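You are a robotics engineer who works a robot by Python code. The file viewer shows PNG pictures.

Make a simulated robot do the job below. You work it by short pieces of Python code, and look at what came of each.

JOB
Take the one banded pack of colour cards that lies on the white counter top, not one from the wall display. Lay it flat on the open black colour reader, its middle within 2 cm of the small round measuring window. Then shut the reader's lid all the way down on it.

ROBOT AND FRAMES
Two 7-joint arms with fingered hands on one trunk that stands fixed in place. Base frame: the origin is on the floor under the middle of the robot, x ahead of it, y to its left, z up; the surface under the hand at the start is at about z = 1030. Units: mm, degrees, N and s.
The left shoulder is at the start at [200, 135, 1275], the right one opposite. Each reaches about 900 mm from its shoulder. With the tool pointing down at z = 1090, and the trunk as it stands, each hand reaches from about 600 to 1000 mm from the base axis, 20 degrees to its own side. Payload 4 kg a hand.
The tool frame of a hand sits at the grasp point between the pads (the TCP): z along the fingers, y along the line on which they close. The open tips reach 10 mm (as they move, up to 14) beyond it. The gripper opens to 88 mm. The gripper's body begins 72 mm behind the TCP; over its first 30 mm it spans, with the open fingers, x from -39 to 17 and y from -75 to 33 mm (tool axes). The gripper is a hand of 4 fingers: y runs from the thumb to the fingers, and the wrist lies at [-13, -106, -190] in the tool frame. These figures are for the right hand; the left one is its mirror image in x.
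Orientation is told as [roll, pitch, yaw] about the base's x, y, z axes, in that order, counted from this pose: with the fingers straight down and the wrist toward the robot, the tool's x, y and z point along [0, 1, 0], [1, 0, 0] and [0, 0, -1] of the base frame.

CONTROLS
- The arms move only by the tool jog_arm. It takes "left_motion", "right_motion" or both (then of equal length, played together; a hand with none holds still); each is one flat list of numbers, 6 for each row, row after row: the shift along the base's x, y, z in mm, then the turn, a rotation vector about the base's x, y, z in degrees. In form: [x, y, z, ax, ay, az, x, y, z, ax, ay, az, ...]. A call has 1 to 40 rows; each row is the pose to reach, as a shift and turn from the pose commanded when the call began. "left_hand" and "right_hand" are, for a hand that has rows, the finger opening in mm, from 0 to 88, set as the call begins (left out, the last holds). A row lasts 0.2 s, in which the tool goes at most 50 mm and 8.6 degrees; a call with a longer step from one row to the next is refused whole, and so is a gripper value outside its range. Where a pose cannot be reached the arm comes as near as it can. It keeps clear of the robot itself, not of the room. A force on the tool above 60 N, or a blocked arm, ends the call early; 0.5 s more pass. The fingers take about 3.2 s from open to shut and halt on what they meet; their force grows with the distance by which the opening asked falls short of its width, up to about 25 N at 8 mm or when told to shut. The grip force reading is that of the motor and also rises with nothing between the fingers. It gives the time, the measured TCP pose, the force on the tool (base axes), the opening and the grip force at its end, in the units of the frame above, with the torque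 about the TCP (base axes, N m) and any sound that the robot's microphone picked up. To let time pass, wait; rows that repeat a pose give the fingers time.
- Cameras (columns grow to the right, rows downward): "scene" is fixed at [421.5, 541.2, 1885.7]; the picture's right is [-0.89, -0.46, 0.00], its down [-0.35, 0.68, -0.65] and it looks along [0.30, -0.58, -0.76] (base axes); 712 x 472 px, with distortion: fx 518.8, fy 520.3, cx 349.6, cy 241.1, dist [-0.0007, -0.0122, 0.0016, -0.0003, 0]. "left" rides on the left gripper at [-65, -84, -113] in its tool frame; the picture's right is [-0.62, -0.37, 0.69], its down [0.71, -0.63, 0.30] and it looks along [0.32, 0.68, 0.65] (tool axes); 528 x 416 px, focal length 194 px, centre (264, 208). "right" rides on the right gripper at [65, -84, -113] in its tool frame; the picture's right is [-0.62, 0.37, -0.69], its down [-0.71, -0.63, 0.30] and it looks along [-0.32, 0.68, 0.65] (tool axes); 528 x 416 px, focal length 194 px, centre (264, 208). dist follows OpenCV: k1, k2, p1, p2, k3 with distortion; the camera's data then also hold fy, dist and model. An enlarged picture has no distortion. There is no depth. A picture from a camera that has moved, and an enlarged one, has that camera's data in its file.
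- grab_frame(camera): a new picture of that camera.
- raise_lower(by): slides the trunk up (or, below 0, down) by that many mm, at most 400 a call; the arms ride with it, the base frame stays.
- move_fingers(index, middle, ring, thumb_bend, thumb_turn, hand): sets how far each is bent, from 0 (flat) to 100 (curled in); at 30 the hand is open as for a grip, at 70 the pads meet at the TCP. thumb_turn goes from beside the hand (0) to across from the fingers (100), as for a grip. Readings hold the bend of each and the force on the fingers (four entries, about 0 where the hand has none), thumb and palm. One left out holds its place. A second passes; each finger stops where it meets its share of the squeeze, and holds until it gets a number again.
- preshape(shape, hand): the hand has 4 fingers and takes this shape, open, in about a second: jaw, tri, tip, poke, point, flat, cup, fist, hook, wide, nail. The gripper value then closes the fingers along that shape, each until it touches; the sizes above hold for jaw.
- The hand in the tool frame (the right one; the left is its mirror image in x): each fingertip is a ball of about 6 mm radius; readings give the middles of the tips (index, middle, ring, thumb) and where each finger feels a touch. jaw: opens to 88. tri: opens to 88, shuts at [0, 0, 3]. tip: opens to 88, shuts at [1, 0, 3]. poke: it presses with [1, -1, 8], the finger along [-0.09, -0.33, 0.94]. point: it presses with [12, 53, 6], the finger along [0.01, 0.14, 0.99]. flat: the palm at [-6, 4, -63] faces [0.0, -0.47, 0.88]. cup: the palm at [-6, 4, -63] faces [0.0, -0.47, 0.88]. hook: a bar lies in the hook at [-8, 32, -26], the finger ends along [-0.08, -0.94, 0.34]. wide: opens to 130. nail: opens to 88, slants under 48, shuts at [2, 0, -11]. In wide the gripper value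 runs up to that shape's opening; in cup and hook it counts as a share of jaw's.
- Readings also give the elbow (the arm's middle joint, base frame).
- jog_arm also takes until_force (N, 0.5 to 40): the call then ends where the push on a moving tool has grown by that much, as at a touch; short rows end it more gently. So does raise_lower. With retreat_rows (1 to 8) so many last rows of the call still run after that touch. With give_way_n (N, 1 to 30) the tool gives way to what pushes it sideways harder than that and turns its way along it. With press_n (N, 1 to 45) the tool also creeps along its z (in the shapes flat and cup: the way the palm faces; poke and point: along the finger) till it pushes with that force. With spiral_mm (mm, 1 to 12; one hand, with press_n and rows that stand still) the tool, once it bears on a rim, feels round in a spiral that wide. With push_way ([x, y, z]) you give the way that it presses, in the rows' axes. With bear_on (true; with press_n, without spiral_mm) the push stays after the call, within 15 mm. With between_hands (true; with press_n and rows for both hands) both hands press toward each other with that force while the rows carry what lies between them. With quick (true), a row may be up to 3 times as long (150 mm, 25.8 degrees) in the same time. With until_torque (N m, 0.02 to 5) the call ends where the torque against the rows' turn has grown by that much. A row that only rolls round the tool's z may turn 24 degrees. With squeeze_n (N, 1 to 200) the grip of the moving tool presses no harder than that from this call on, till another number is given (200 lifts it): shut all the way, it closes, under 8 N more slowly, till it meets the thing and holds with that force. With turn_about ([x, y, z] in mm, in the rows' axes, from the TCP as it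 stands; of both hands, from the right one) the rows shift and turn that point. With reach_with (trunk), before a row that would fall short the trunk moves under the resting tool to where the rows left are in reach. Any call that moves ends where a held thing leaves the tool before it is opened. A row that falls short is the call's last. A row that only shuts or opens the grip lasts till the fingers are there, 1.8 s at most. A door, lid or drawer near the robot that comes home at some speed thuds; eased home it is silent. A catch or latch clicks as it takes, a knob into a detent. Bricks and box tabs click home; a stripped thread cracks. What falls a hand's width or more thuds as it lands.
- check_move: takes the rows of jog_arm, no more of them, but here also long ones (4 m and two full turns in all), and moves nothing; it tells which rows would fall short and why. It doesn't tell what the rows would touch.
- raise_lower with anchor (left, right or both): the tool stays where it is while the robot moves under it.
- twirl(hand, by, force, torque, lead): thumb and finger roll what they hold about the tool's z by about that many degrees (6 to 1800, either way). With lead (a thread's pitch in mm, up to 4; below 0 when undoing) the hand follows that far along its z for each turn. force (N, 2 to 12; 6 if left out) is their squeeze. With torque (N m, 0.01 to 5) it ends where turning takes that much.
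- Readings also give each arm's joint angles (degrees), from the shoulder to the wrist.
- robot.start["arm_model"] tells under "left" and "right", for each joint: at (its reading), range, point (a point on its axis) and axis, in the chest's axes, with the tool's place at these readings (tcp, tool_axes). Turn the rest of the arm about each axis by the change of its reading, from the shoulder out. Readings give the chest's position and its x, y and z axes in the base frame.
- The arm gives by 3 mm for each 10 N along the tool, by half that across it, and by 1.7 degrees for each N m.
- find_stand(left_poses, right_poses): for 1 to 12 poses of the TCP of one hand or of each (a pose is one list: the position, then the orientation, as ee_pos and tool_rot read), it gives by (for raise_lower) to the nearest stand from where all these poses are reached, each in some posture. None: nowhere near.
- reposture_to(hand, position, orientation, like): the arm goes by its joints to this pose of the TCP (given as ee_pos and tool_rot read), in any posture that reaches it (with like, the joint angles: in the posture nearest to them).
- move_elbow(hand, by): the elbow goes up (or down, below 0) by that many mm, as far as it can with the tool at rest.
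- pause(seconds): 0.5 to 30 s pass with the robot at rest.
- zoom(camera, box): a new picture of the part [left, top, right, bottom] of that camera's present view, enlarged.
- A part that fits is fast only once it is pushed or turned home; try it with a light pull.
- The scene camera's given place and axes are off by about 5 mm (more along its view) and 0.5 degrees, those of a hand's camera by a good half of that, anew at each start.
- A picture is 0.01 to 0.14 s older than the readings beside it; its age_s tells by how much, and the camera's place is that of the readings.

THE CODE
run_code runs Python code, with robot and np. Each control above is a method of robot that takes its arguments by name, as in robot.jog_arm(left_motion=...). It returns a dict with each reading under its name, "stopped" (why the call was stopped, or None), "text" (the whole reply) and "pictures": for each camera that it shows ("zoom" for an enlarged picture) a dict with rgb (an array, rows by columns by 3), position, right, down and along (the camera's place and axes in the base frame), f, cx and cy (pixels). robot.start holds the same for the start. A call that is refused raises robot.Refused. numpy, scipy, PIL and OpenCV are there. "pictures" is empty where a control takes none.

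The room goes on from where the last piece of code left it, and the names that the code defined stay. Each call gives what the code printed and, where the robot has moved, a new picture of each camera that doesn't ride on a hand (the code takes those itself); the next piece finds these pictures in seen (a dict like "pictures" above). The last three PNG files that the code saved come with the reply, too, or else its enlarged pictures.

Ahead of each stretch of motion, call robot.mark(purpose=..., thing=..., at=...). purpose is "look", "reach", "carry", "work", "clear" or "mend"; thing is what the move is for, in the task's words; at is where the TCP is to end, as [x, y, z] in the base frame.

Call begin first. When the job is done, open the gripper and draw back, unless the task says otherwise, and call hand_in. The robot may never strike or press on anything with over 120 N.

Request:
begin()

```text
The code runs in /workdir/runs/start0.
t: 0.0
left_ee_pos: [480.3, 276.3, 1384.7]
left_tool_rot: [0.0, 0.1, 0.0]
left_force: [0.1, 0.4, 1.0]
left_ft_torque: [-0.02, -0.01, -0.01]
left_finger_gap: 87.8
left_finger_force: 0.0
left_shape: jaw
left_bend: [30.0, 30.0, 30.0, 30.0, 97.0]
left_finger forces: [0.0, 0.1, 0.0, 0.0, 0.0, 0.1]
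left_fingertips: [[-4.7, 49.1, 1.8], [9.0, 50.3, 3.2], [23.1, 49.9, -0.6], [-0.4, -49.8, 0.5]]
left_joint angles: [-0.4, -23.9, -29.2, 125.4, 9.0, 43.3, -34.8]
left_elbow: [83.2, 154.0, 1617.7]
right_ee_pos: [570.2, -225.4, 1438.5]
right_tool_rot: [0.0, 0.1, 0.0]
right_force: [-0.1, 0.0, 0.4]
right_ft_torque: [-0.03, -0.04, 0.0]
right_finger_gap: 87.5
right_finger_force: 0.0
right_shape: jaw
right_bend: [30.0, 30.0, 30.0, 30.0, 97.0]
right_finger forces: [0.0, 0.0, 0.0, 0.1, 0.0, 0.1]
right_fingertips: [[5.0, 49.6, 1.8], [-8.8, 49.9, 2.1], [-22.7, 48.7, -0.1], [0.9, -50.2, 1.1]]
right_joint angles: [7.2, -12.4, -11.4, 109.9, 12.1, 47.5, -24.4]
right_elbow: [158.3, -139.0, 1633.1]
trunk travel left (down, up): [-730.0, 40.0]
chest position: [200.3, -0.9, 1274.0]
chest axes: [[1.0, -0.0002, -0.0009], [0.0002, 1.0, 0.0], [0.0009, 0.0, 1.0]]
at 0 s; pictures: scene
```

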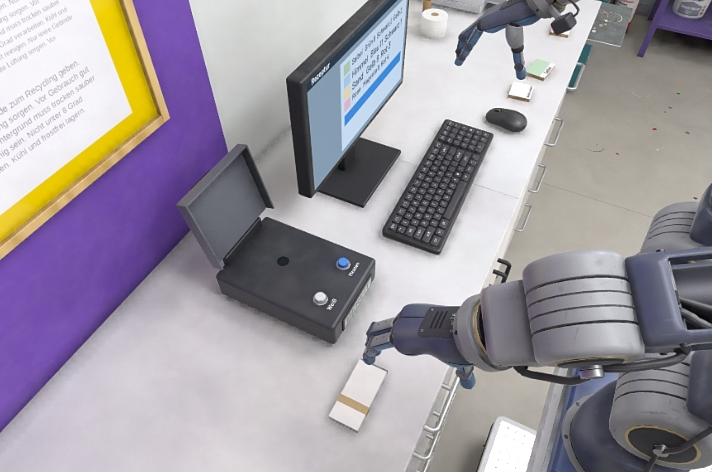

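```python
from PIL import Image
import json
print(robot.start.keys())
p=robot.start['pictures']['scene']
print({k:v for k,v in p.items() if k!='rgb'})
print(robot.start['arm_model'])
z1=robot.zoom(camera='scene',box=[160,130,400,350])
z2=robot.zoom(camera='scene',box=[300,330,420,450])
l=robot.grab_frame(camera='left')
for n,z in (('z1',z1),('z2',z2)):
    q=z['pictures']['zoom']; print({k:v for k,v in q.items() if k!='rgb'}, q['rgb'].shape)
    Image.fromarray(q['rgb']).save(n+'.png')
q=l['pictures']['left']; print({k:v for k,v in q.items() if k!='rgb'})
Image.fromarray(q['rgb']).resize((1056,832),Image.LANCZOS).save('l.png')
```

```text
dict_keys(['stopped', 'text', 't', 'left_ee_pos', 'left_tool_rot', 'left_force', 'left_ft_torque', 'left_finger_gap', 'left_finger_force', 'left_shape', 'left_bend', 'left_finger forces', 'left_fingertips', 'left_joint angles', 'left_elbow', 'right_ee_pos', 'right_tool_rot', 'right_force', 'right_ft_torque', 'right_finger_gap', 'right_finger_force', 'right_shape', 'right_bend', 'right_finger forces', 'right_fingertips', 'right_joint angles', 'right_elbow', 'trunk travel left (down, up)', 'chest position', 'chest axes', 'pictures', 'arm_model'])
{'position': array([ 421.5,  541.2, 1885.7]), 'right': array([-0.8899, -0.4562,  0.    ]), 'down': array([-0.3469,  0.6768, -0.6493]), 'along': array([ 0.2962, -0.5778, -0.7605]), 'f': 518.8, 'cx': 349.6, 'cy': 241.1, 'fy': 520.3, 'dist': array([-0.0007, -0.0122,  0.0016, -0.0003,  0.    ]), 'model': 'radial', 'age_s': 0.085}
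{'left': {'at': [-0.37, -23.93, -29.19, 125.44, 8.97, 43.35, -34.81], 'range': [[-124.0, 124.0], [-84.0, 118.0], [-147.0, 147.0], [2.0, 147.0], [-164.0, 164.0], [-115.0, 115.0], [-172.0, 172.0]], 'point': [[-1.0, 134.9, -149.5], [-1.2, 134.9, 0.5], [-45.1, 135.2, 99.3], [-118.0, 153.7, 342.9], [-22.3, 204.2, 353.4], [170.7, 289.3, 301.1], [212.9, 289.3, 245.3]], 'axis': [[-0.0009, 0.0, 1.0], [0.0064, 1.0, 0.0001], [0.4065, -0.0026, -0.9137], [-0.44, 0.8759, -0.1982], [-0.8881, -0.3917, 0.2407], [-0.4554, 0.8212, -0.3439], [-0.6026, 0.0001, 0.7981]], 'slides': [False, False, False, False, False, False, False], 'tcp': [276.8, 276.7, 111.4], 'tool_axes': [[0.0003, 1.0, 0.0001], [1.0, -0.0003, 0.0009], [0.0009, 0.0001, -1.0]]}, 'right': {'at': [7.16, -12.37, -11.35, 109.94, 12.1, 47.49, -24.42], 'range': [[-124.0, 124.0], [-84.0, 118.0], [-147.0, 147.0], [2.0, 147.0], [-164.0, 164.0], [-115.0, 115.0], [-172.0, 172.0]], 'point': [[-1.0, -135.1, -149.5], [-1.2, -135.1, 0.5], [-24.2, -132.2, 106.0], [-43.8, -137.1, 360.2], [56.9, -171.3, 383.1], [261.8, -237.6, 353.8], [303.9, -237.6, 297.9]], 'axis': [[0.0009, 0.0, -1.0], [0.1247, 0.9922, 0.0002], [-0.2134, 0.0267, 0.9766], [0.313, 0.9488, 0.0425], [0.9428, -0.305, -0.1349], [0.3301, 0.9105, 0.2491], [0.6025, -0.0001, -0.7981]], 'slides': [False, False, False, False, False, False, False], 'tcp': [367.8, -225.0, 164.0], 'tool_axes': [[0.0002, 1.0, 0.0001], [1.0, -0.0002, 0.0008], [0.0008, 0.0001, -1.0]]}}
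{'position': array([ 421.5,  541.2, 1885.7]), 'right': array([-0.8899, -0.4562,  0.    ]), 'down': array([-0.3469,  0.6768, -0.6493]), 'along': array([ 0.2962, -0.5778, -0.7605]), 'f': 1122.0, 'cx': 506.6, 'cy': 240.0, 'age_s': 0.085} (475, 712, 3)
{'position': array([ 421.5,  541.2, 1885.7]), 'right': array([-0.8899, -0.4562,  0.    ]), 'down': array([-0.3469,  0.6768, -0.6493]), 'along': array([ 0.2962, -0.5778, -0.7605]), 'f': 2061.5, 'cx': 314.4, 'cy': -351.8, 'age_s': 0.085} (475, 712, 3)
{'position': array([ 396.7,  211.9, 1496.9]), 'right': array([-0.3681, -0.6203, -0.6927]), 'down': array([-0.6295,  0.7145, -0.3054]), 'along': array([ 0.6843,  0.3237, -0.6534]), 'f': 193.6, 'cx': 264.0, 'cy': 208.0, 'age_s': 0.036}
at 0 s; pictures: z1.png, z2.png, l.png
```

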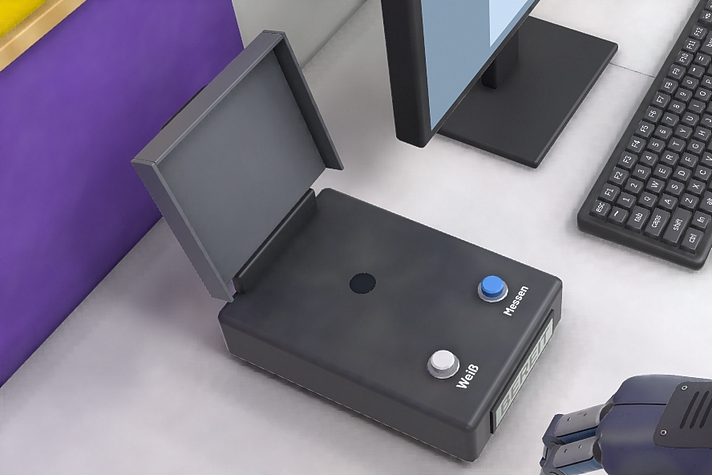

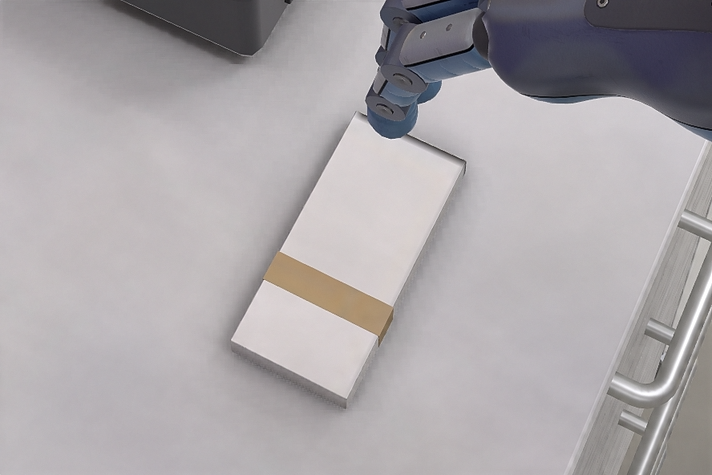

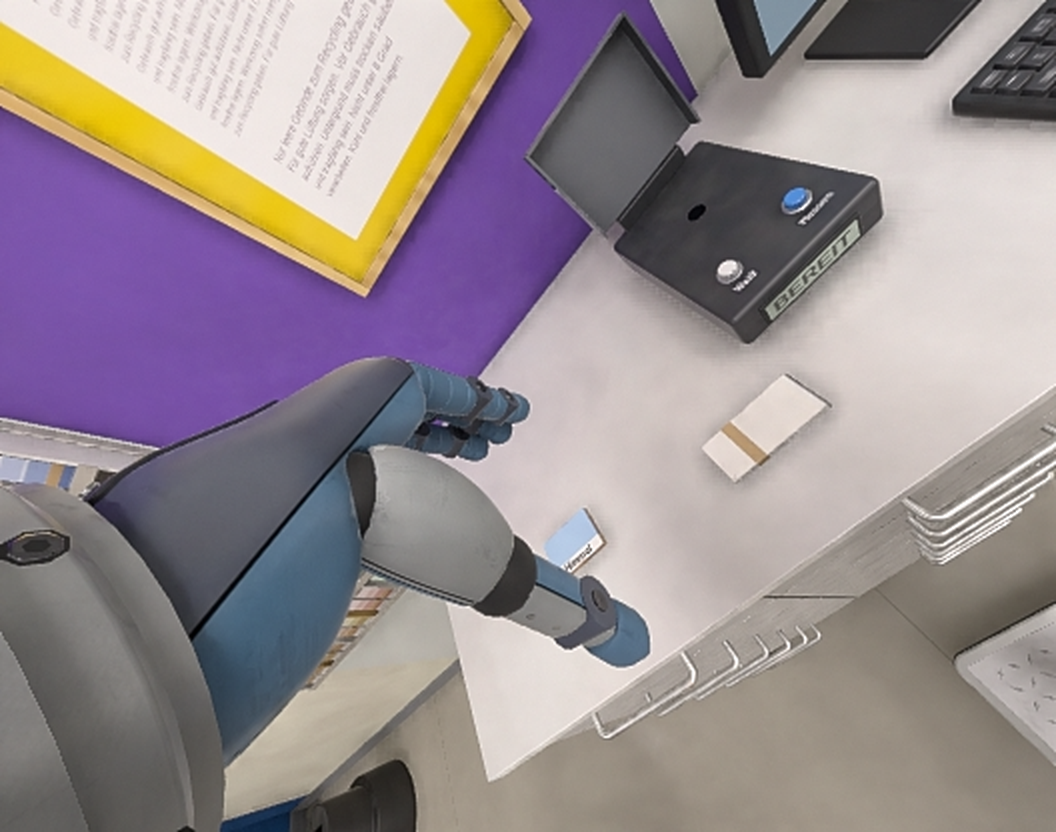

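```python
Z={}
def zm(name,cam,box):
    z=robot.zoom(camera=cam,box=box); q=z['pictures']['zoom']; Z[name]=q
    Image.fromarray(q['rgb']).save(name+'.png'); print(name,q['f'],q['cx'],q['cy'],q['rgb'].shape); return q
Z['z1']=z1['pictures']['zoom'];Z['z2']=z2['pictures']['zoom']
zm('z3','scene',[480,20,600,120])
zm('l1','left',[250,230,330,310])
r=robot.grab_frame(camera='right');q=r['pictures']['right'];Z['r0']=q
Image.fromarray(q['rgb']).resize((1056,832),Image.LANCZOS).save('r.png')
```

```text
z3 2444.0 -544.0 1044.3 (475, 712, 3)
l1 1006.8 128.8 -114.4 (416, 528, 3)
at 0 s; pictures: z3.png, l1.png, r.png
```

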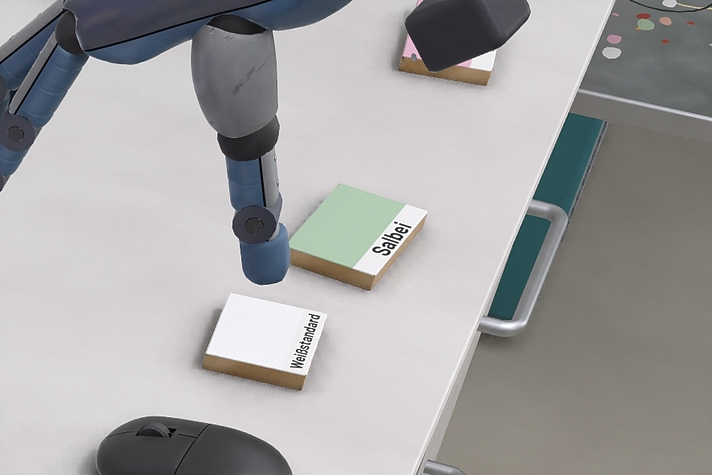

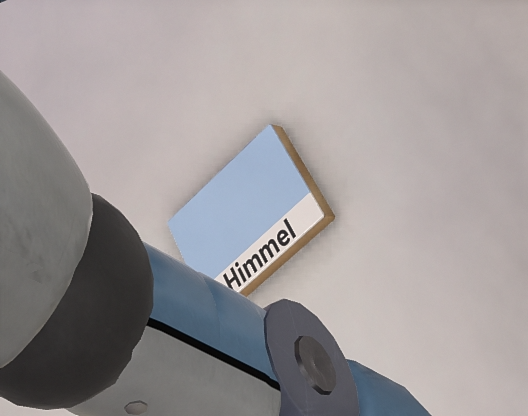

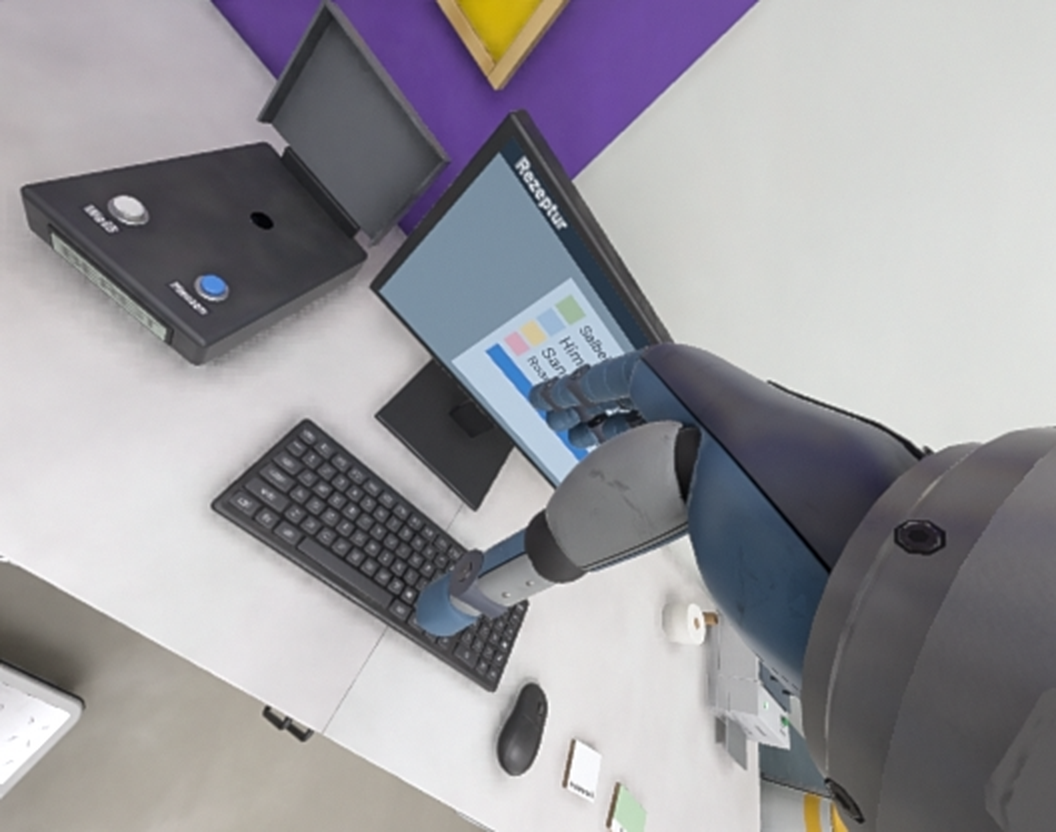

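```python
zm('l2','left',[340,178,428,248])
zm('l3','left',[295,55,450,178])
zm('l4','left',[245,0,400,125])
```

```text
l2 1150.6 -449.1 178.3 (416, 528, 3)
l3 654.8 -103.0 517.5 (416, 528, 3)
l4 644.3 69.3 692.2 (416, 528, 3)
at 0 s; pictures: l2.png, l3.png, l4.png
```

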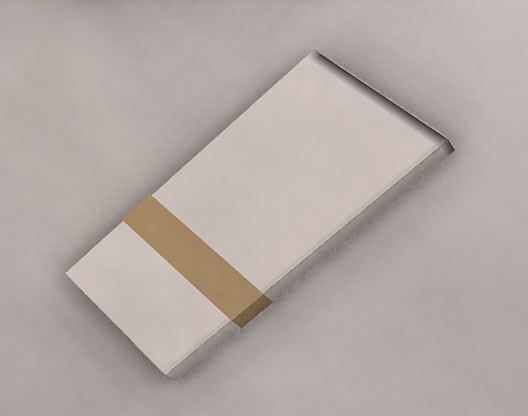

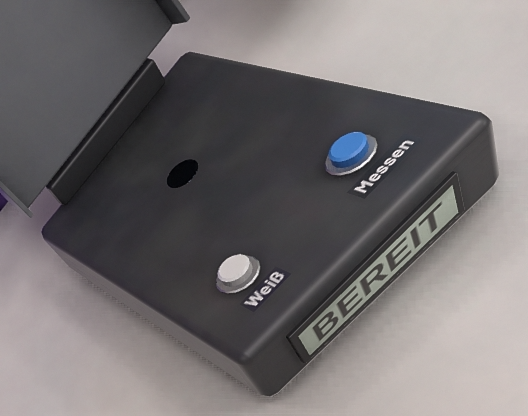

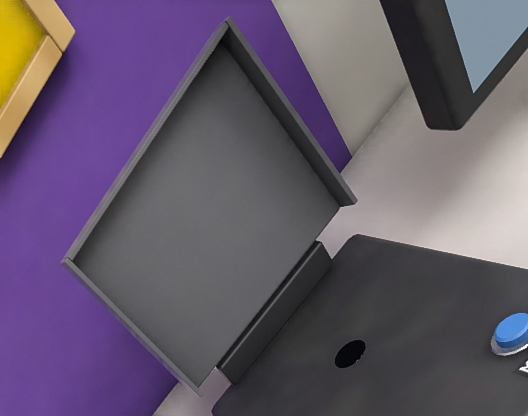

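```python
zm('r1','right',[110,0,240,135])
zm('r2','right',[0,55,190,190])
zm('z4','scene',[168,135,300,280])
def ray(q,u,v):
    d=q['along']+q['right']*(u-q['cx'])/q['f']+q['down']*(v-q['cy'])/q.get('fy',q['f'])
    return np.array(q['position'],float),d/np.linalg.norm(d)
def tri(*obs):
    A=np.zeros((3,3));b=np.zeros(3);rs=[]
    for n,u,v in obs:
        o,d=ray(Z[n],u,v);M=np.eye(3)-np.outer(d,d);A+=M;b+=M@o;rs.append((o,M))
    X=np.linalg.solve(A,b)
    return X.round(1),[round(float(np.linalg.norm(M@(X-o))),1) for o,M in rs]
def onz(n,u,v,z):
    o,d=ray(Z[n],u,v);return (o+d*(z-o[2])/d[2]).round(1)
def proj(q,X):
    d=np.array(X,float)-q['position'];w=d@q['along']
    return np.array([q['cx']+q['f']*(d@q['right'])/w,q['cy']+q.get('fy',q['f'])*(d@q['down'])/w])
print('pack')
for a,b in (((357,112),(314,50)),((466,161),(449,139)),((346,399),(166,375)),((231,342),(66,273))):
    print(tri(('z2',*a),('l2',*b)))
print('win',tri(('z1',362,283),('l3',182,173)))
print('blue',tri(('z1',492,285),('l3',349,146)))
print('white',tri(('z1',443,360),('l3',234,268)))
```

```text
r1 596.6 538.3 640.9 (416, 528, 3)
r2 538.0 733.6 445.6 (416, 528, 3)
z4 1700.1 734.9 347.4 (475, 712, 3)
pack
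(array([ 604. ,  144. , 1058.2]), [0.2, 0.2])
(array([ 551.4,  143.6, 1058.6]), [0.3, 0.3])
(array([ 552.2,  259. , 1054.9]), [0.6, 0.6])
(array([ 605.2,  259.2, 1054.4]), [0.8, 0.8])
win (array([ 814.2,   54.4, 1109.6]), [0.4, 0.4])
blue (array([ 708.1,   10.1, 1118.2]), [0.3, 0.3])
white (array([ 707.2,   98.7, 1119.5]), [0.2, 0.2])
at 0 s; pictures: r1.png, r2.png, z4.png
```

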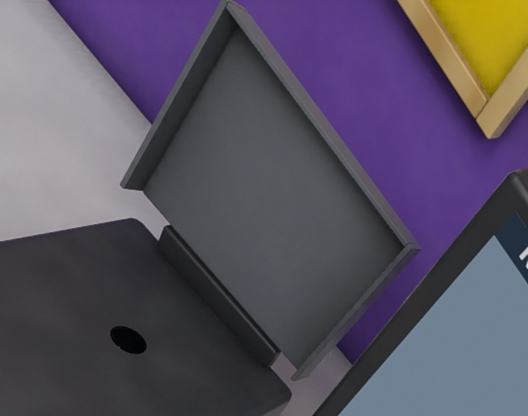

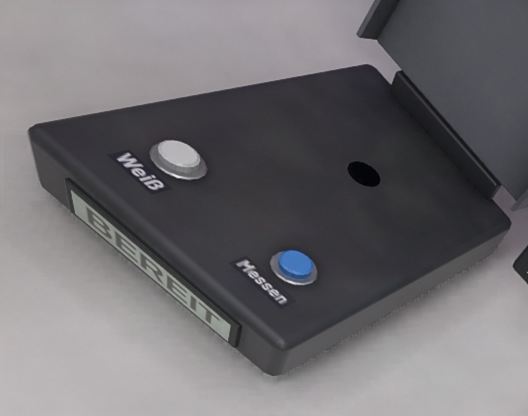

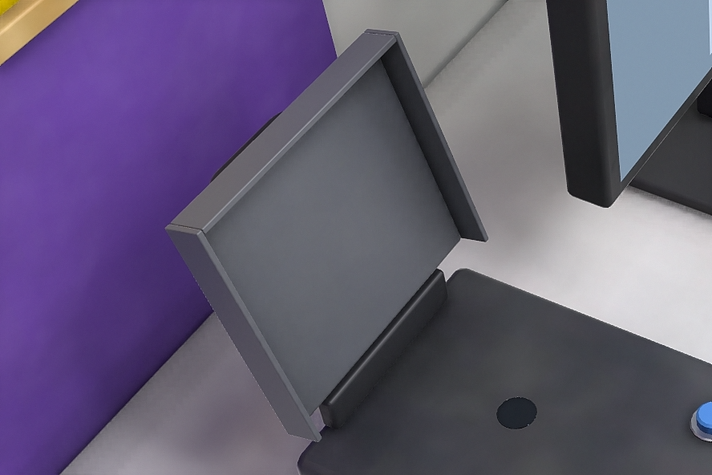

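```python
print('win',tri(('z1',362,283),('l3',182,173),('r2',363,174)),tri(('l3',182,173),('r2',363,174)),tri(('z1',362,283),('r2',363,174)))
print('blue',tri(('z1',492,285),('l3',349,146),('r2',296,263)))
print('white',tri(('z1',443,360),('l3',234,268),('r2',177,153)))
print('lid top-left rim',tri(('z4',203,232),('l4',62,262),('r1',224,1)))
print('lid top-right rim',tri(('z4',397,33),('l4',228,17),('r1',414,249)))
print('lid top-right back',tri(('z4',367,30),('r1',421,249)))
print('lid bot-right rim',tri(('z4',487,239),('l4',357,202),('r1',296,381)))
print('lid bot-left rim',tri(('z4',318,442),('l4',197,398),('r1',121,185)))
print('lid bot-right inner',tri(('z4',461,237),('l4',340,206)))
print('hinge block R top',tri(('z4',441,271),('l4',319,241),('r1',279,352)))
print('hinge block L top',tri(('z4',325,406),('l4',219,367),('r1',167,226)))
print('pack bottom corner',tri(('z2',465,173),('l2',455,150)), tri(('z2',346,408),('l2',173,379)))
print('band',tri(('z2',279,251),('l2',151,194)),tri(('z2',393,307),('l2',263,294)),tri(('z2',378,335),('l2',231,320)),tri(('z2',264,278),('l2',123,219)))
print('band bottom',tri(('z2',393,319),('l2',273,302)),tri(('z2',379,346),('l2',241,328)))
for nm,u,v in (('FL',472,430),('FR',562,281),('BR',326,188),('BL',218,315)): print(nm,onz('z1',u,v,1108))
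print('monitor corner',tri(('z4',608,207),('l4',460,129),('r0',186,143)))
zm('z5','scene',[170,138,260,215])
zm('z6','scene',[200,235,260,305])
zm('z7','scene',[322,355,395,437])
```

```text
win (array([ 820. ,   51. , 1104.9]), [3.0, 1.8, 3.6]) (array([ 824.7,   51.6, 1101.7]), [1.7, 1.7]) (array([ 819.5,   50.2, 1106.2]), [3.1, 3.1])
blue (array([ 713.9,    5.8, 1112.6]), [3.4, 1.6, 4.4])
white (array([ 713.1,   95.3, 1113.6]), [3.5, 1.7, 4.2])
lid top-left rim (array([ 928.7,  137.3, 1283.5]), [3.8, 4.5, 3.5])
lid top-right rim (array([ 932. ,  -37.1, 1282.5]), [3.4, 2.3, 4.1])
lid top-right back (array([ 950.8,  -37.1, 1277.9]), [2.5, 2.5])
lid bot-right rim (array([ 892.7,  -36.7, 1136.5]), [3.8, 2.9, 5.3])
lid bot-left rim (array([ 891.7,  139.2, 1137.6]), [4.6, 3.6, 4.4])
lid bot-right inner (array([ 901.7,  -28. , 1138.6]), [0.8, 0.8])
hinge block R top (array([ 908.6,   -7.6, 1128.9]), [4.4, 2.4, 5.1])
hinge block L top (array([ 909.2,  109.4, 1127.8]), [4.0, 1.2, 4.3])
pack bottom corner (array([ 551.2,  143.7, 1047.8]), [0.4, 0.4]) (array([ 552.2,  259.3, 1046.5]), [0.9, 0.9])
band (array([ 605.1,  216.4, 1057. ]), [0.5, 0.5]) (array([ 551.5,  216.7, 1057.4]), [0.5, 0.5]) (array([ 551.9,  230.1, 1056.9]), [0.5, 0.5]) (array([ 605.2,  229.8, 1056.9]), [0.5, 0.5])
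band bottom (array([ 551.3,  216.7, 1045.7]), [0.7, 0.7]) (array([ 551.1,  230.2, 1046.7]), [0.5, 0.5])
FL [ 658.2  139.9 1108. ]
FR [ 659.1  -29.6 1108. ]
BR [ 906.5  -29.2 1108. ]
BL [ 907.1  139.5 1108. ]
monitor corner (array([ 831.8,  -80.6, 1153.3]), [4.4, 3.3, 6.5])
z5 3200.9 1186.6 635.3 (475, 712, 3)
z6 3531.2 1169.6 41.6 (475, 712, 3)
z7 3016.0 303.9 -659.4 (475, 712, 3)
at 0 s; pictures: z5.png, z6.png, z7.png
```

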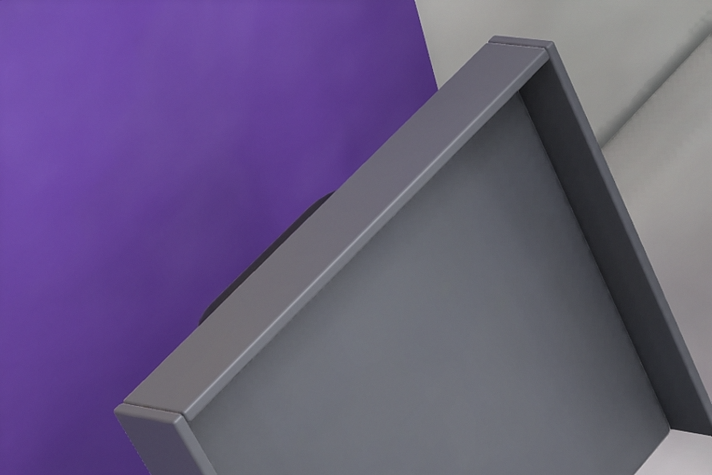

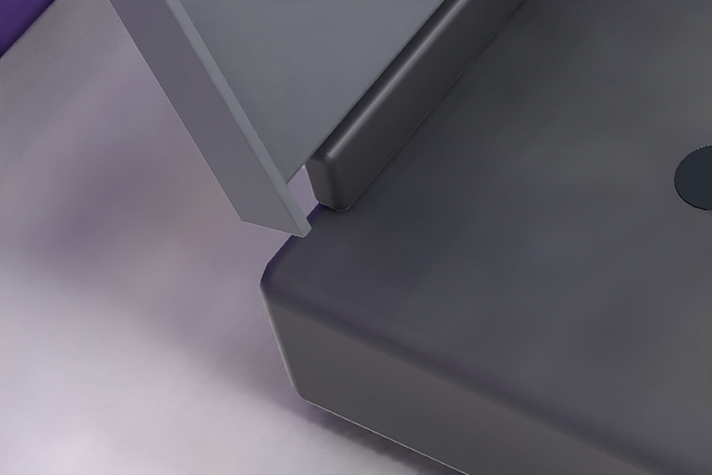

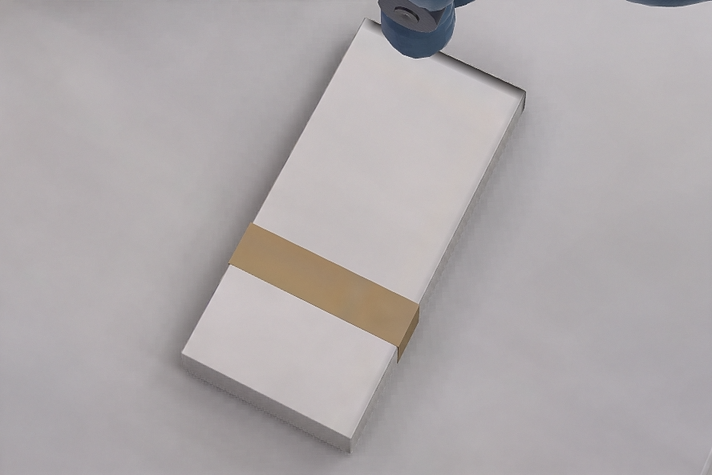

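```python
from scipy.optimize import least_squares
from scipy.spatial.transform import Rotation as Rot
CAM={}
for n in Z: CAM[n]={'z':'scene','l':'left','r':'right'}[n[0]]
OBS={
'p0':[('z7',364,17),('l2',314,50)],
'p1':[('z7',526,91),('l2',449,139)],
'p2':[('z7',351,440),('l2',166,375)],
'p3':[('z7',181,353),('l2',66,273)],
'p1b':[('z7',524,108),('l2',455,150)],
'b0':[('z7',252,223),('l2',151,194)],
'b1':[('z7',419,306),('l2',263,294)],
'b2':[('z7',398,347),('l2',231,320)],
'b3':[('z7',229,263),('l2',123,219)],
'b1b':[('z7',418,322),('l2',273,302)],
'b2b':[('z7',398,363),('l2',241,328)],
'win':[('z1',362,283),('l3',182,173),('r2',363,174)],
'blue':[('z1',492,285),('l3',349,146),('r2',296,263)],
'white':[('z1',443,360),('l3',234,268),('r2',177,153)],
'ltl':[('z4',201,234),('l4',62,262)],
'ltr':[('z4',397,33),('l4',228,17),('r1',414,249)],
'lbr':[('z4',487,239),('l4',357,202),('r1',296,381)],
'lbl':[('z4',318,442),('l4',197,398),('r1',121,185)],
}
idx={'scene':0,'left':1,'right':2}
def corr(n,c):
    q=Z[n];e=c[6*idx[CAM[n]]:6*idx[CAM[n]]+6]
    R=np.array([q['right'],q['down'],q['along']]).T
    R2=R@Rot.from_rotvec(np.radians(e[3:])).as_matrix()
    r=dict(q);r['position']=q['position']+R@e[:3];r['right'],r['down'],r['along']=R2.T
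    return r
SAME=[['p0','p1','p2','p3'],['b0','b1','b2','b3'],['p1b','b1b','b2b'],['blue','white'],['ltl','ltr'],['lbr','lbl']]
def BA(verbose=True):
    names=list(OBS);X0=np.array([tri(*OBS[n])[0] for n in names])
    sig=np.array([3,3,6,.35,.35,.35]+[2,2,3,.2,.2,.2]*2)
    def res(v):
        c=v[:18];X=v[18:].reshape(-1,3);out=list(c/sig);C={}
        for i,n in enumerate(names):
            for im,u,w in OBS[n]:
                if im not in C:C[im]=corr(im,c)
                out+=list((proj(C[im],X[i])-[u,w])/1.3)
        for g in SAME:
            zz=np.array([X[names.index(k),2] for k in g]);out+=list((zz-zz.mean())/0.3)
        return np.array(out)
    s=least_squares(res,np.r_[np.zeros(18),X0.ravel()],loss='soft_l1',f_scale=2)
    cov=np.linalg.inv(s.jac.T@s.jac);sd=np.sqrt(np.diag(cov))
    X=s.x[18:].reshape(-1,3)
    if verbose:
        print('cost',s.cost,s.x[:18].round(2))
        for i,n in enumerate(names):print(n,X[i].round(1),sd[18+3*i:21+3*i].round(1))
    return s.x[:18],dict(zip(names,X))
cc,P=BA()
Z['s0']=robot.start['pictures']['scene'];CAM['s0']='scene'
print('wall',onz('s0',0,431,1038),onz('s0',190,232,1038))
print('edge',onz('s0',407,470,1038),onz('s0',560,100,1038))
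s=np.array(robot.start['left_ee_pos'])
rows=[]
for p,a in (((582,198,1110),0),((582,198,1050),0),((582,198,1160),0),((820,50,1160),0),((820,50,1118),0),((840,60,1320),0),((930,60,1320),0),((930,60,1270),0),((850,60,1270),-20),((750,60,1140),-30)):
    rows+=list(np.array(p)-s)+[0,a,0]
print(robot.check_move(left_motion=rows)['text'])
```

```text
cost 11.744315655974027 [-1.6  -0.12 -2.67  0.09 -0.16  0.16 -0.22 -1.24 -0.18  0.09  0.06 -0.09
 -1.3   0.9  -1.04  0.03 -0.07 -0.16]
p0 [ 611.9  139.5 1046.2] [2.7 2.  4.7]
p1 [ 557.5  139.3 1046.2] [2.5 2.  4.7]
p2 [ 557.2  258.  1046.2] [2.4 2.3 4.7]
p3 [ 611.5  257.8 1046.2] [2.7 2.3 4.7]
p1b [ 557.3  139.4 1035.5] [2.5 2.  4.9]
b0 [ 611.7  214.3 1047. ] [2.7 2.2 4.7]
b1 [ 557.   214.7 1046.9] [2.4 2.1 4.7]
b2 [ 557.1  228.4 1047. ] [2.4 2.2 4.7]
b3 [ 611.8  228.2 1046.9] [2.7 2.2 4.7]
b1b [ 556.9  214.7 1035.4] [2.5 2.2 4.9]
b2b [ 556.9  228.4 1035.5] [2.5 2.2 4.9]
win [ 820.9   51.1 1105.4] [4.  2.1 4.4]
blue [ 714.4    5.6 1113.6] [3.2 2.1 4.1]
white [ 713.9   95.3 1113.7] [3.1 2.  4.1]
ltl [ 930.8  138.5 1283.8] [4.6 2.1 3.2]
ltr [ 933.2  -36.5 1283.5] [4.7 2.2 3.2]
lbr [ 894.1  -36.6 1136.9] [4.6 2.3 4.2]
lbl [ 893.3  139.1 1136.9] [4.4 2.2 4.2]
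wall [1075.2  521.3 1038. ] [1073.3   32.8 1038. ]
edge [ 458.1  273.4 1038. ] [ 464.1 -831.5 1038. ]
every row is in reach
left fingertips at the last pose, as now bent (base frame): [[791.0, 55.0, 1164.0], [793.0, 69.0, 1164.0], [791.0, 83.0, 1166.0], [705.0, 60.0, 1115.0]]
at 0 s; pictures: scene
```

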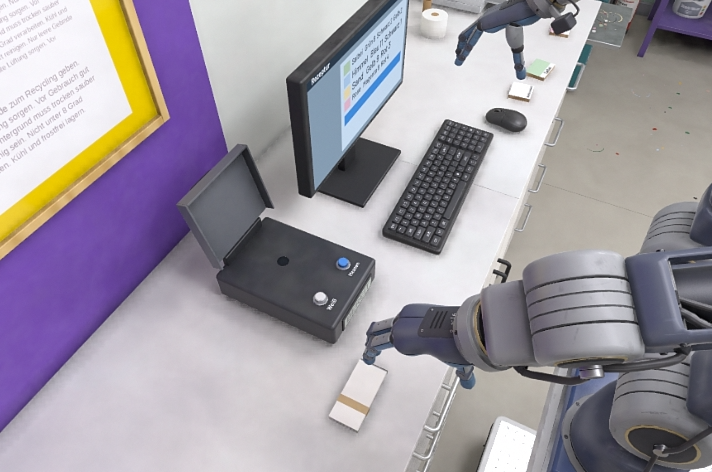

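```python
cmd={'p':np.array(robot.start['left_ee_pos'],float),'R':Rot.identity()}
def show(r):
    for k in ('stopped','t','left_ee_pos','left_tool_rot','left_force','left_ft_torque','left_finger_gap','left_finger_force','left_finger forces','left_fingertips','left_joint angles','left_elbow'):
        print(k,r.get(k))
    for k in r:
        if 'sound' in k or 'touch' in k or 'mean' in k: print(k,r[k])
def ease(n):
    t=np.arange(1,n+1)/n
    return t*t*(3-2*t)
goal=np.array([585,196,1090.])
d=goal-cmd['p'];rows=[]
for s in ease(12):
    sx=1-(1-s)**1.6
    rows+=[d[0]*sx,d[1]*sx,d[2]*s,0,0,0]
robot.mark(purpose='reach',thing='banded pack of colour cards',at=[585,196,1047])
r=robot.jog_arm(left_motion=[float(x) for x in rows],left_hand=76)
cmd['p']=goal
show(r)
def gf(name,cam='left'):
    q=robot.grab_frame(camera=cam)['pictures'][cam];Z[name]=q;CAM[name]=cam
    Image.fromarray(q['rgb']).resize((q['rgb'].shape[1]*2,q['rgb'].shape[0]*2),Image.LANCZOS).save(name+'.png');return q
q=gf('l5')
for k in ('p0','p1','p2','p3'):print(k,proj(corr('l5',cc),P[k]))
```

```text
stopped None
t 3.8
left_ee_pos [582.7, 196.3, 1090.3]
left_tool_rot [0.0, 0.1, 0.0]
left_force [0.0, 0.4, 0.9]
left_ft_torque [-0.04, 0.0, 0.0]
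left_finger_gap 75.9
left_finger_force 0.1
left_finger forces [0.1, 0.0, 0.0, 0.0, 0.0, 0.0]
left_fingertips [[-5.3, 44.6, 4.5], [8.6, 44.4, 2.5], [22.8, 45.6, -0.1], [0.9, -45.1, 2.2]]
left_joint angles [-31.8, 38.1, -54.0, 143.6, 129.5, 44.2, -131.1]
left_elbow [419.6, 34.3, 1546.6]
p0 [328.82647628 191.98857466]
p1 [372.61548305 233.30000861]
p2 [272.29589654 317.98338002]
p3 [253.20704508 269.34678197]
at 4 s; pictures: scene, l5.png
```

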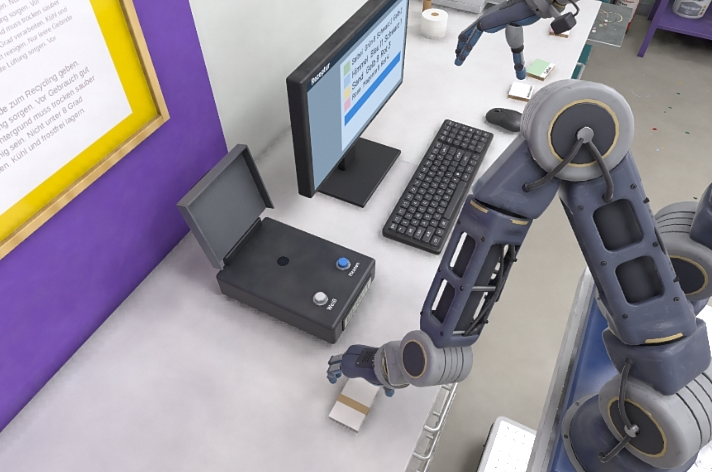

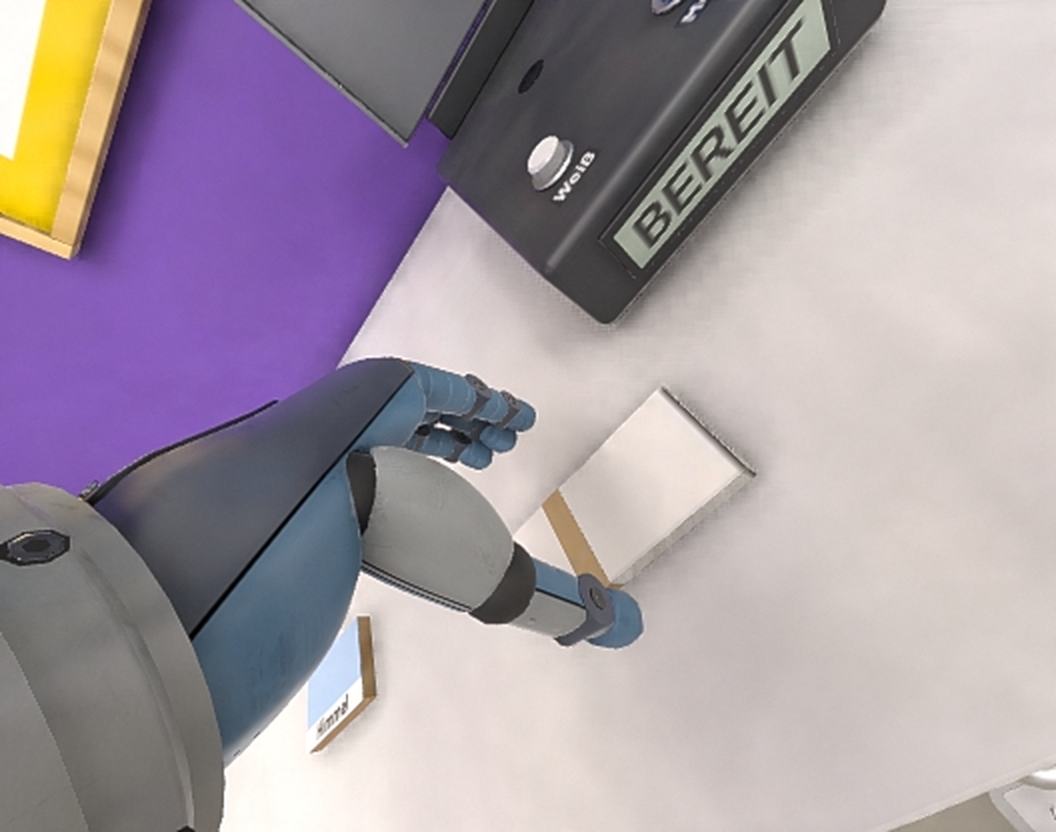

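```python
def zm(name,cam,box):
    z=robot.zoom(camera=cam,box=box); q=z['pictures']['zoom']; Z[name]=q;CAM[name]=cam
    Image.fromarray(q['rgb']).save(name+'.png'); return q
zm('l6','left',[255,185,395,300])
zm('l7','left',[190,15,320,110])
zm('z8','scene',[315,335,425,440])
print(r['text'])
```

```text
t: 3.8
left_ee_pos: [582.7, 196.3, 1090.3]
left_tool_rot: [0.0, 0.1, 0.0]
left_force: [0.0, 0.4, 0.9]
left_ft_torque: [-0.04, 0.0, 0.0]
left_finger_gap: 75.9
left_finger_force: 0.1
left_shape: jaw
left_bend: [35.0, 36.0, 35.0, 36.0, 98.0]
left_finger forces: [0.1, 0.0, 0.0, 0.0, 0.0, 0.0]
left_fingertips: [[-5.3, 44.6, 4.5], [8.6, 44.4, 2.5], [22.8, 45.6, -0.1], [0.9, -45.1, 2.2]]
left_joint angles: [-31.8, 38.1, -54.0, 143.6, 129.5, 44.2, -131.1]
left_elbow: [419.6, 34.3, 1546.6]
right_ee_pos: [570.3, -225.1, 1438.6]
right_tool_rot: [0.0, 0.1, 0.0]
right_force: [0.7, 0.7, 0.9]
right_ft_torque: [0.01, 0.01, 0.06]
right_finger_gap: 87.8
right_finger_force: 0.0
right_shape: jaw
right_bend: [30.0, 30.0, 30.0, 30.0, 97.0]
right_finger forces: [0.0, 0.0, 0.0, 0.0, 0.1, 0.0]
right_fingertips: [[5.0, 49.6, 1.8], [-8.8, 49.9, 2.1], [-22.7, 48.7, -0.1], [0.9, -50.2, 1.1]]
right_joint angles: [7.2, -12.4, -11.3, 110.0, 12.0, 47.5, -24.3]
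right_elbow: [157.0, -139.4, 1632.7]
left joints allow a turn about the tool's z of: [240.0, -350.0]
trunk travel left (down, up): [-730.0, 40.0]
chest position: [200.7, -1.0, 1274.3]
chest axes: [[1.0, 0.0, -0.0012], [0.0, 1.0, 0.0001], [0.0012, -0.0001, 1.0]]
at 4 s; pictures: l6.png, l7.png, z8.png
```

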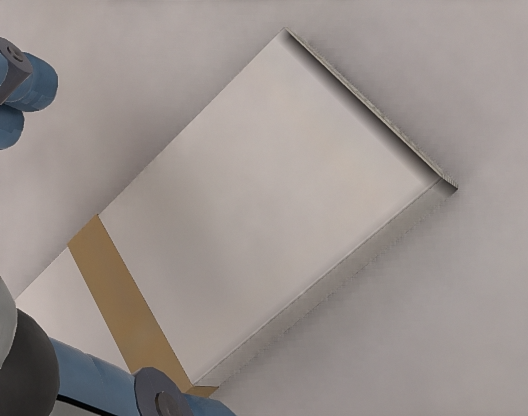

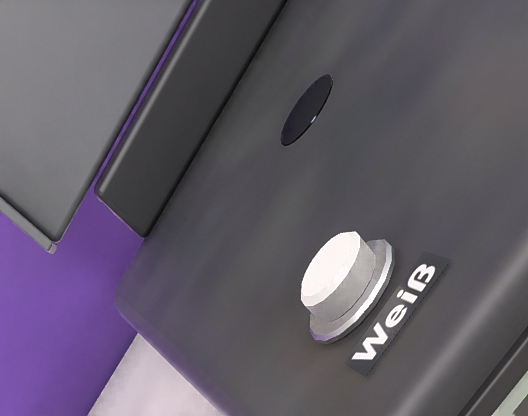

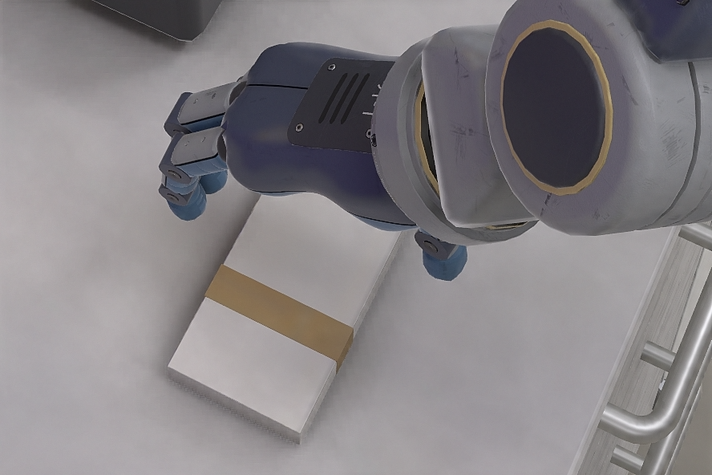

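```python
OBS['p0'].append(('l6',285,27));OBS['p1'].append(('l6',444,175));OBS['p1b'].append(('l6',458,188))
OBS['b0'].append(('l6',97,213));OBS['b3'].append(('l6',67,245));OBS['b1'].append(('l6',193,387));OBS['b1b'].append(('l6',220,387))
OBS['win'].append(('l7',306.5,110));OBS['white'].append(('l7',330,268));OBS['lbl'].append(('l7',53,253))
cc,P=BA()
Rt=np.array([[0,1,0],[1,0,0],[0,0,-1.]]).T
for t in r['left_fingertips']:
    X=np.array(r['left_ee_pos'])+Rt@np.array(t);print(X,proj(corr('z8',cc),X),2*proj(corr('l5',cc),X))
```

```text
cost 20.003252460448522 [-1.57 -0.26 -6.75  0.03 -0.22  0.01 -0.78 -0.54  0.32  0.01  0.23 -0.05
 -0.79  1.77  0.41 -0.27  0.04 -0.18]
p0 [ 612.   139.6 1042.3] [2.  1.7 2.1]
p1 [ 557.2  139.3 1042.4] [1.9 1.7 2.1]
p2 [ 556.8  258.8 1042.3] [2.  1.7 2.1]
p3 [ 611.5  258.7 1042.3] [2.  1.7 2.1]
p1b [ 557.   139.7 1031.9] [1.9 1.7 2.1]
b0 [ 611.7  215.  1043.6] [1.9 1.7 2. ]
b1 [ 556.5  215.4 1043.6] [1.9 1.7 2. ]
b2 [ 556.6  229.1 1043.6] [1.9 1.7 2.1]
b3 [ 611.6  229.1 1043.6] [1.9 1.7 2. ]
b1b [ 556.5  215.2 1031.7] [1.9 1.7 2.1]
b2b [ 556.4  229.1 1031.8] [2.  1.7 2.1]
win [ 825.    48.8 1098.3] [2.3 1.8 2.1]
blue [ 716.8    3.6 1108.2] [2.  1.8 2. ]
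white [ 716.7   93.9 1108.3] [2.  1.7 2. ]
ltl [ 935.6  138.  1279.2] [2.6 2.  2.2]
ltr [ 938.6  -39.1 1278.9] [2.8 2.  2.2]
lbr [ 899.9  -39.9 1129.2] [2.5 1.9 2.2]
lbl [ 898.5  137.4 1129.1] [2.4 1.9 2.1]
[ 627.3  191.  1085.8] [213.78065659 142.76629771] [519.70127131 413.8551636 ]
[ 627.1  204.9 1087.8] [196.41728942 171.21321209] [499.12201388 433.59005715]
[ 628.3  219.1 1090.4] [174.84916285 198.60348589] [477.06380485 450.84131785]
[ 537.6  197.2 1088.1] [426.03382393 258.51964805] [604.81973887 603.35361956]
at 4 s; pictures: none, as the robot has not moved
```

```python
def jog(rows,**k):
    return robot.jog_arm(left_motion=[float(x) for row in rows for x in row],**k)
r=jog([[2.5*s,0,-40*s,0,0,0] for s in ease(5)])
show(r)
r=jog([[0,0,-1.2*i,0,0,0] for i in range(1,13)],until_force=2)
show(r)
gf('l8');zm('z9','scene',[315,335,425,440])
```

```text
stopped None
t 5.1
left_ee_pos [584.5, 196.8, 1052.7]
left_tool_rot [0.0, 0.1, -0.1]
left_force [0.8, 0.4, -0.4]
left_ft_torque [0.0, -0.01, -0.01]
left_finger_gap 75.9
left_finger_force 0.2
left_finger forces [0.0, 0.0, 0.0, 0.0, 0.0, 0.0]
left_fingertips [[-5.3, 44.6, 4.5], [8.6, 44.4, 2.5], [22.8, 45.6, -0.1], [0.9, -45.1, 2.2]]
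left_joint angles [-29.2, 47.0, -50.7, 142.9, 135.9, 51.3, -133.7]
left_elbow [454.1, 25.2, 1503.3]
stopped stopped in row 12 (left hand): the force on the tool changed by as much as was asked; the commanded pose now lies on the row's line, as far along as the tool got
t 7.9
left_ee_pos [584.6, 197.0, 1039.7]
left_tool_rot [0.0, 0.0, 0.0]
left_force [-0.2, 0.5, 1.1]
left_ft_torque [0.02, -0.07, -0.01]
left_finger_gap 75.9
left_finger_force 0.0
left_finger forces [0.0, 1.4, 0.1, 0.0, 0.0, 0.0]
left_fingertips [[-5.3, 44.6, 4.5], [8.6, 44.4, 2.5], [22.8, 45.6, -0.1], [0.9, -45.1, 2.2]]
left_joint angles [-28.5, 49.6, -49.6, 142.4, 137.9, 53.2, -134.2]
left_elbow [470.0, 21.6, 1491.8]
left_touch [None, [7.5, 44.7, 10.6], None, None]
at 8 s; pictures: scene, l8.png, z9.png
```

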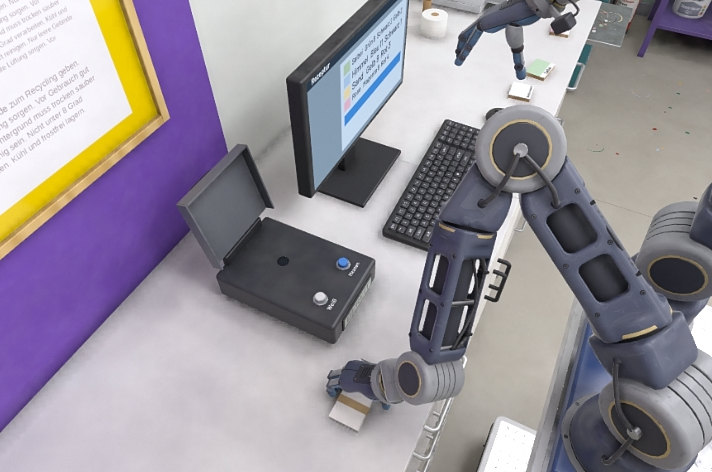

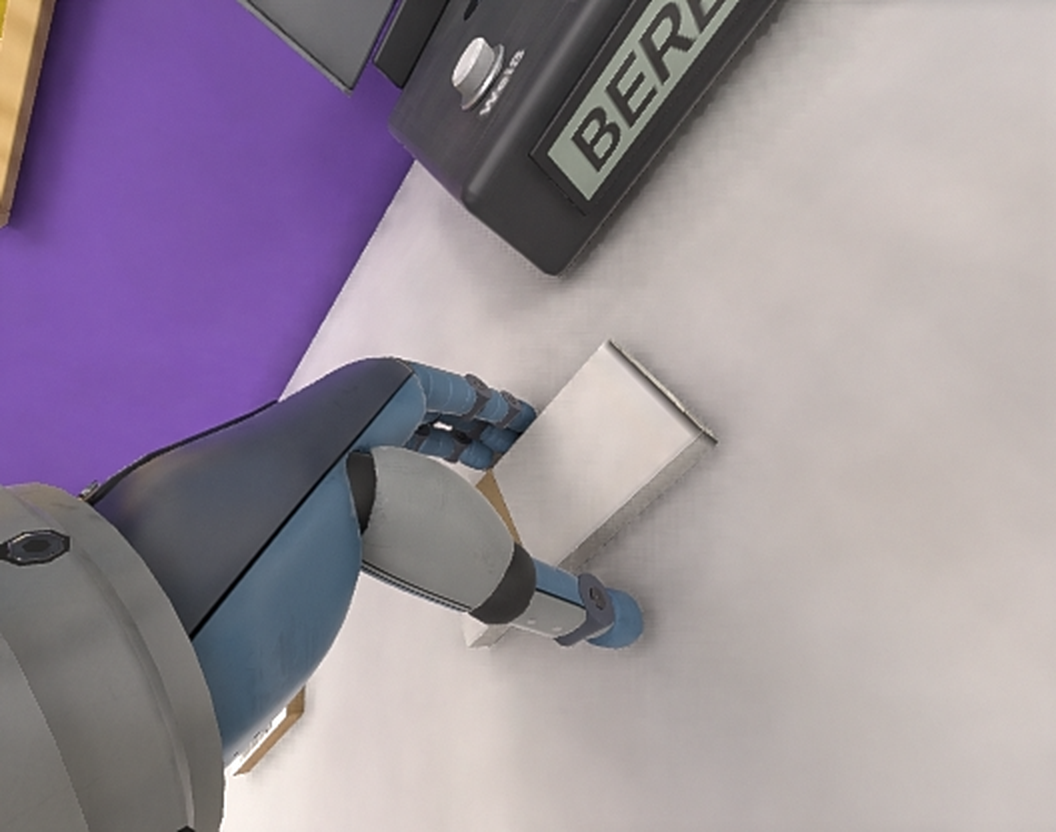

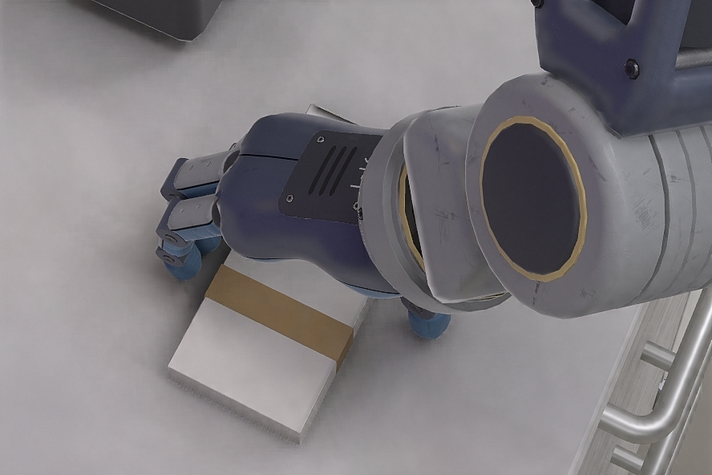

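```python
r=jog([[0,0,0,0,0,0]]*3,left_hand=40,squeeze_n=12,press_n=1.5)
show(r)
gf('l9');zm('z10','scene',[315,335,425,440])
```

```text
stopped None
t 9.4
left_ee_pos [584.5, 196.5, 1039.6]
left_tool_rot [0.0, 0.0, 0.0]
left_force [0.6, -0.6, 1.6]
left_ft_torque [-0.01, -0.05, 0.0]
left_finger_gap 48.5
left_finger_force 11.8
left_finger forces [6.5, 5.9, 1.5, 0.0, 11.4, 0.1]
left_fingertips [[-4.6, 30.7, 2.8], [9.3, 31.2, 2.5], [23.0, 32.2, -0.4], [-1.5, -31.3, 1.0]]
left_joint angles [-28.6, 49.6, -49.6, 142.5, 137.9, 53.2, -134.2]
left_elbow [470.0, 21.6, 1491.8]
left_mean force [-0.34, -0.34, 1.19]
left_touch [[-5.1, 27.8, 5.0], [9.1, 28.5, 4.7], [22.3, 27.6, -0.2], [0.1, -27.1, 1.7]]
right_mean force [-0.02, 0.03, 0.21]
at 9 s; pictures: scene, l9.png, z10.png
```

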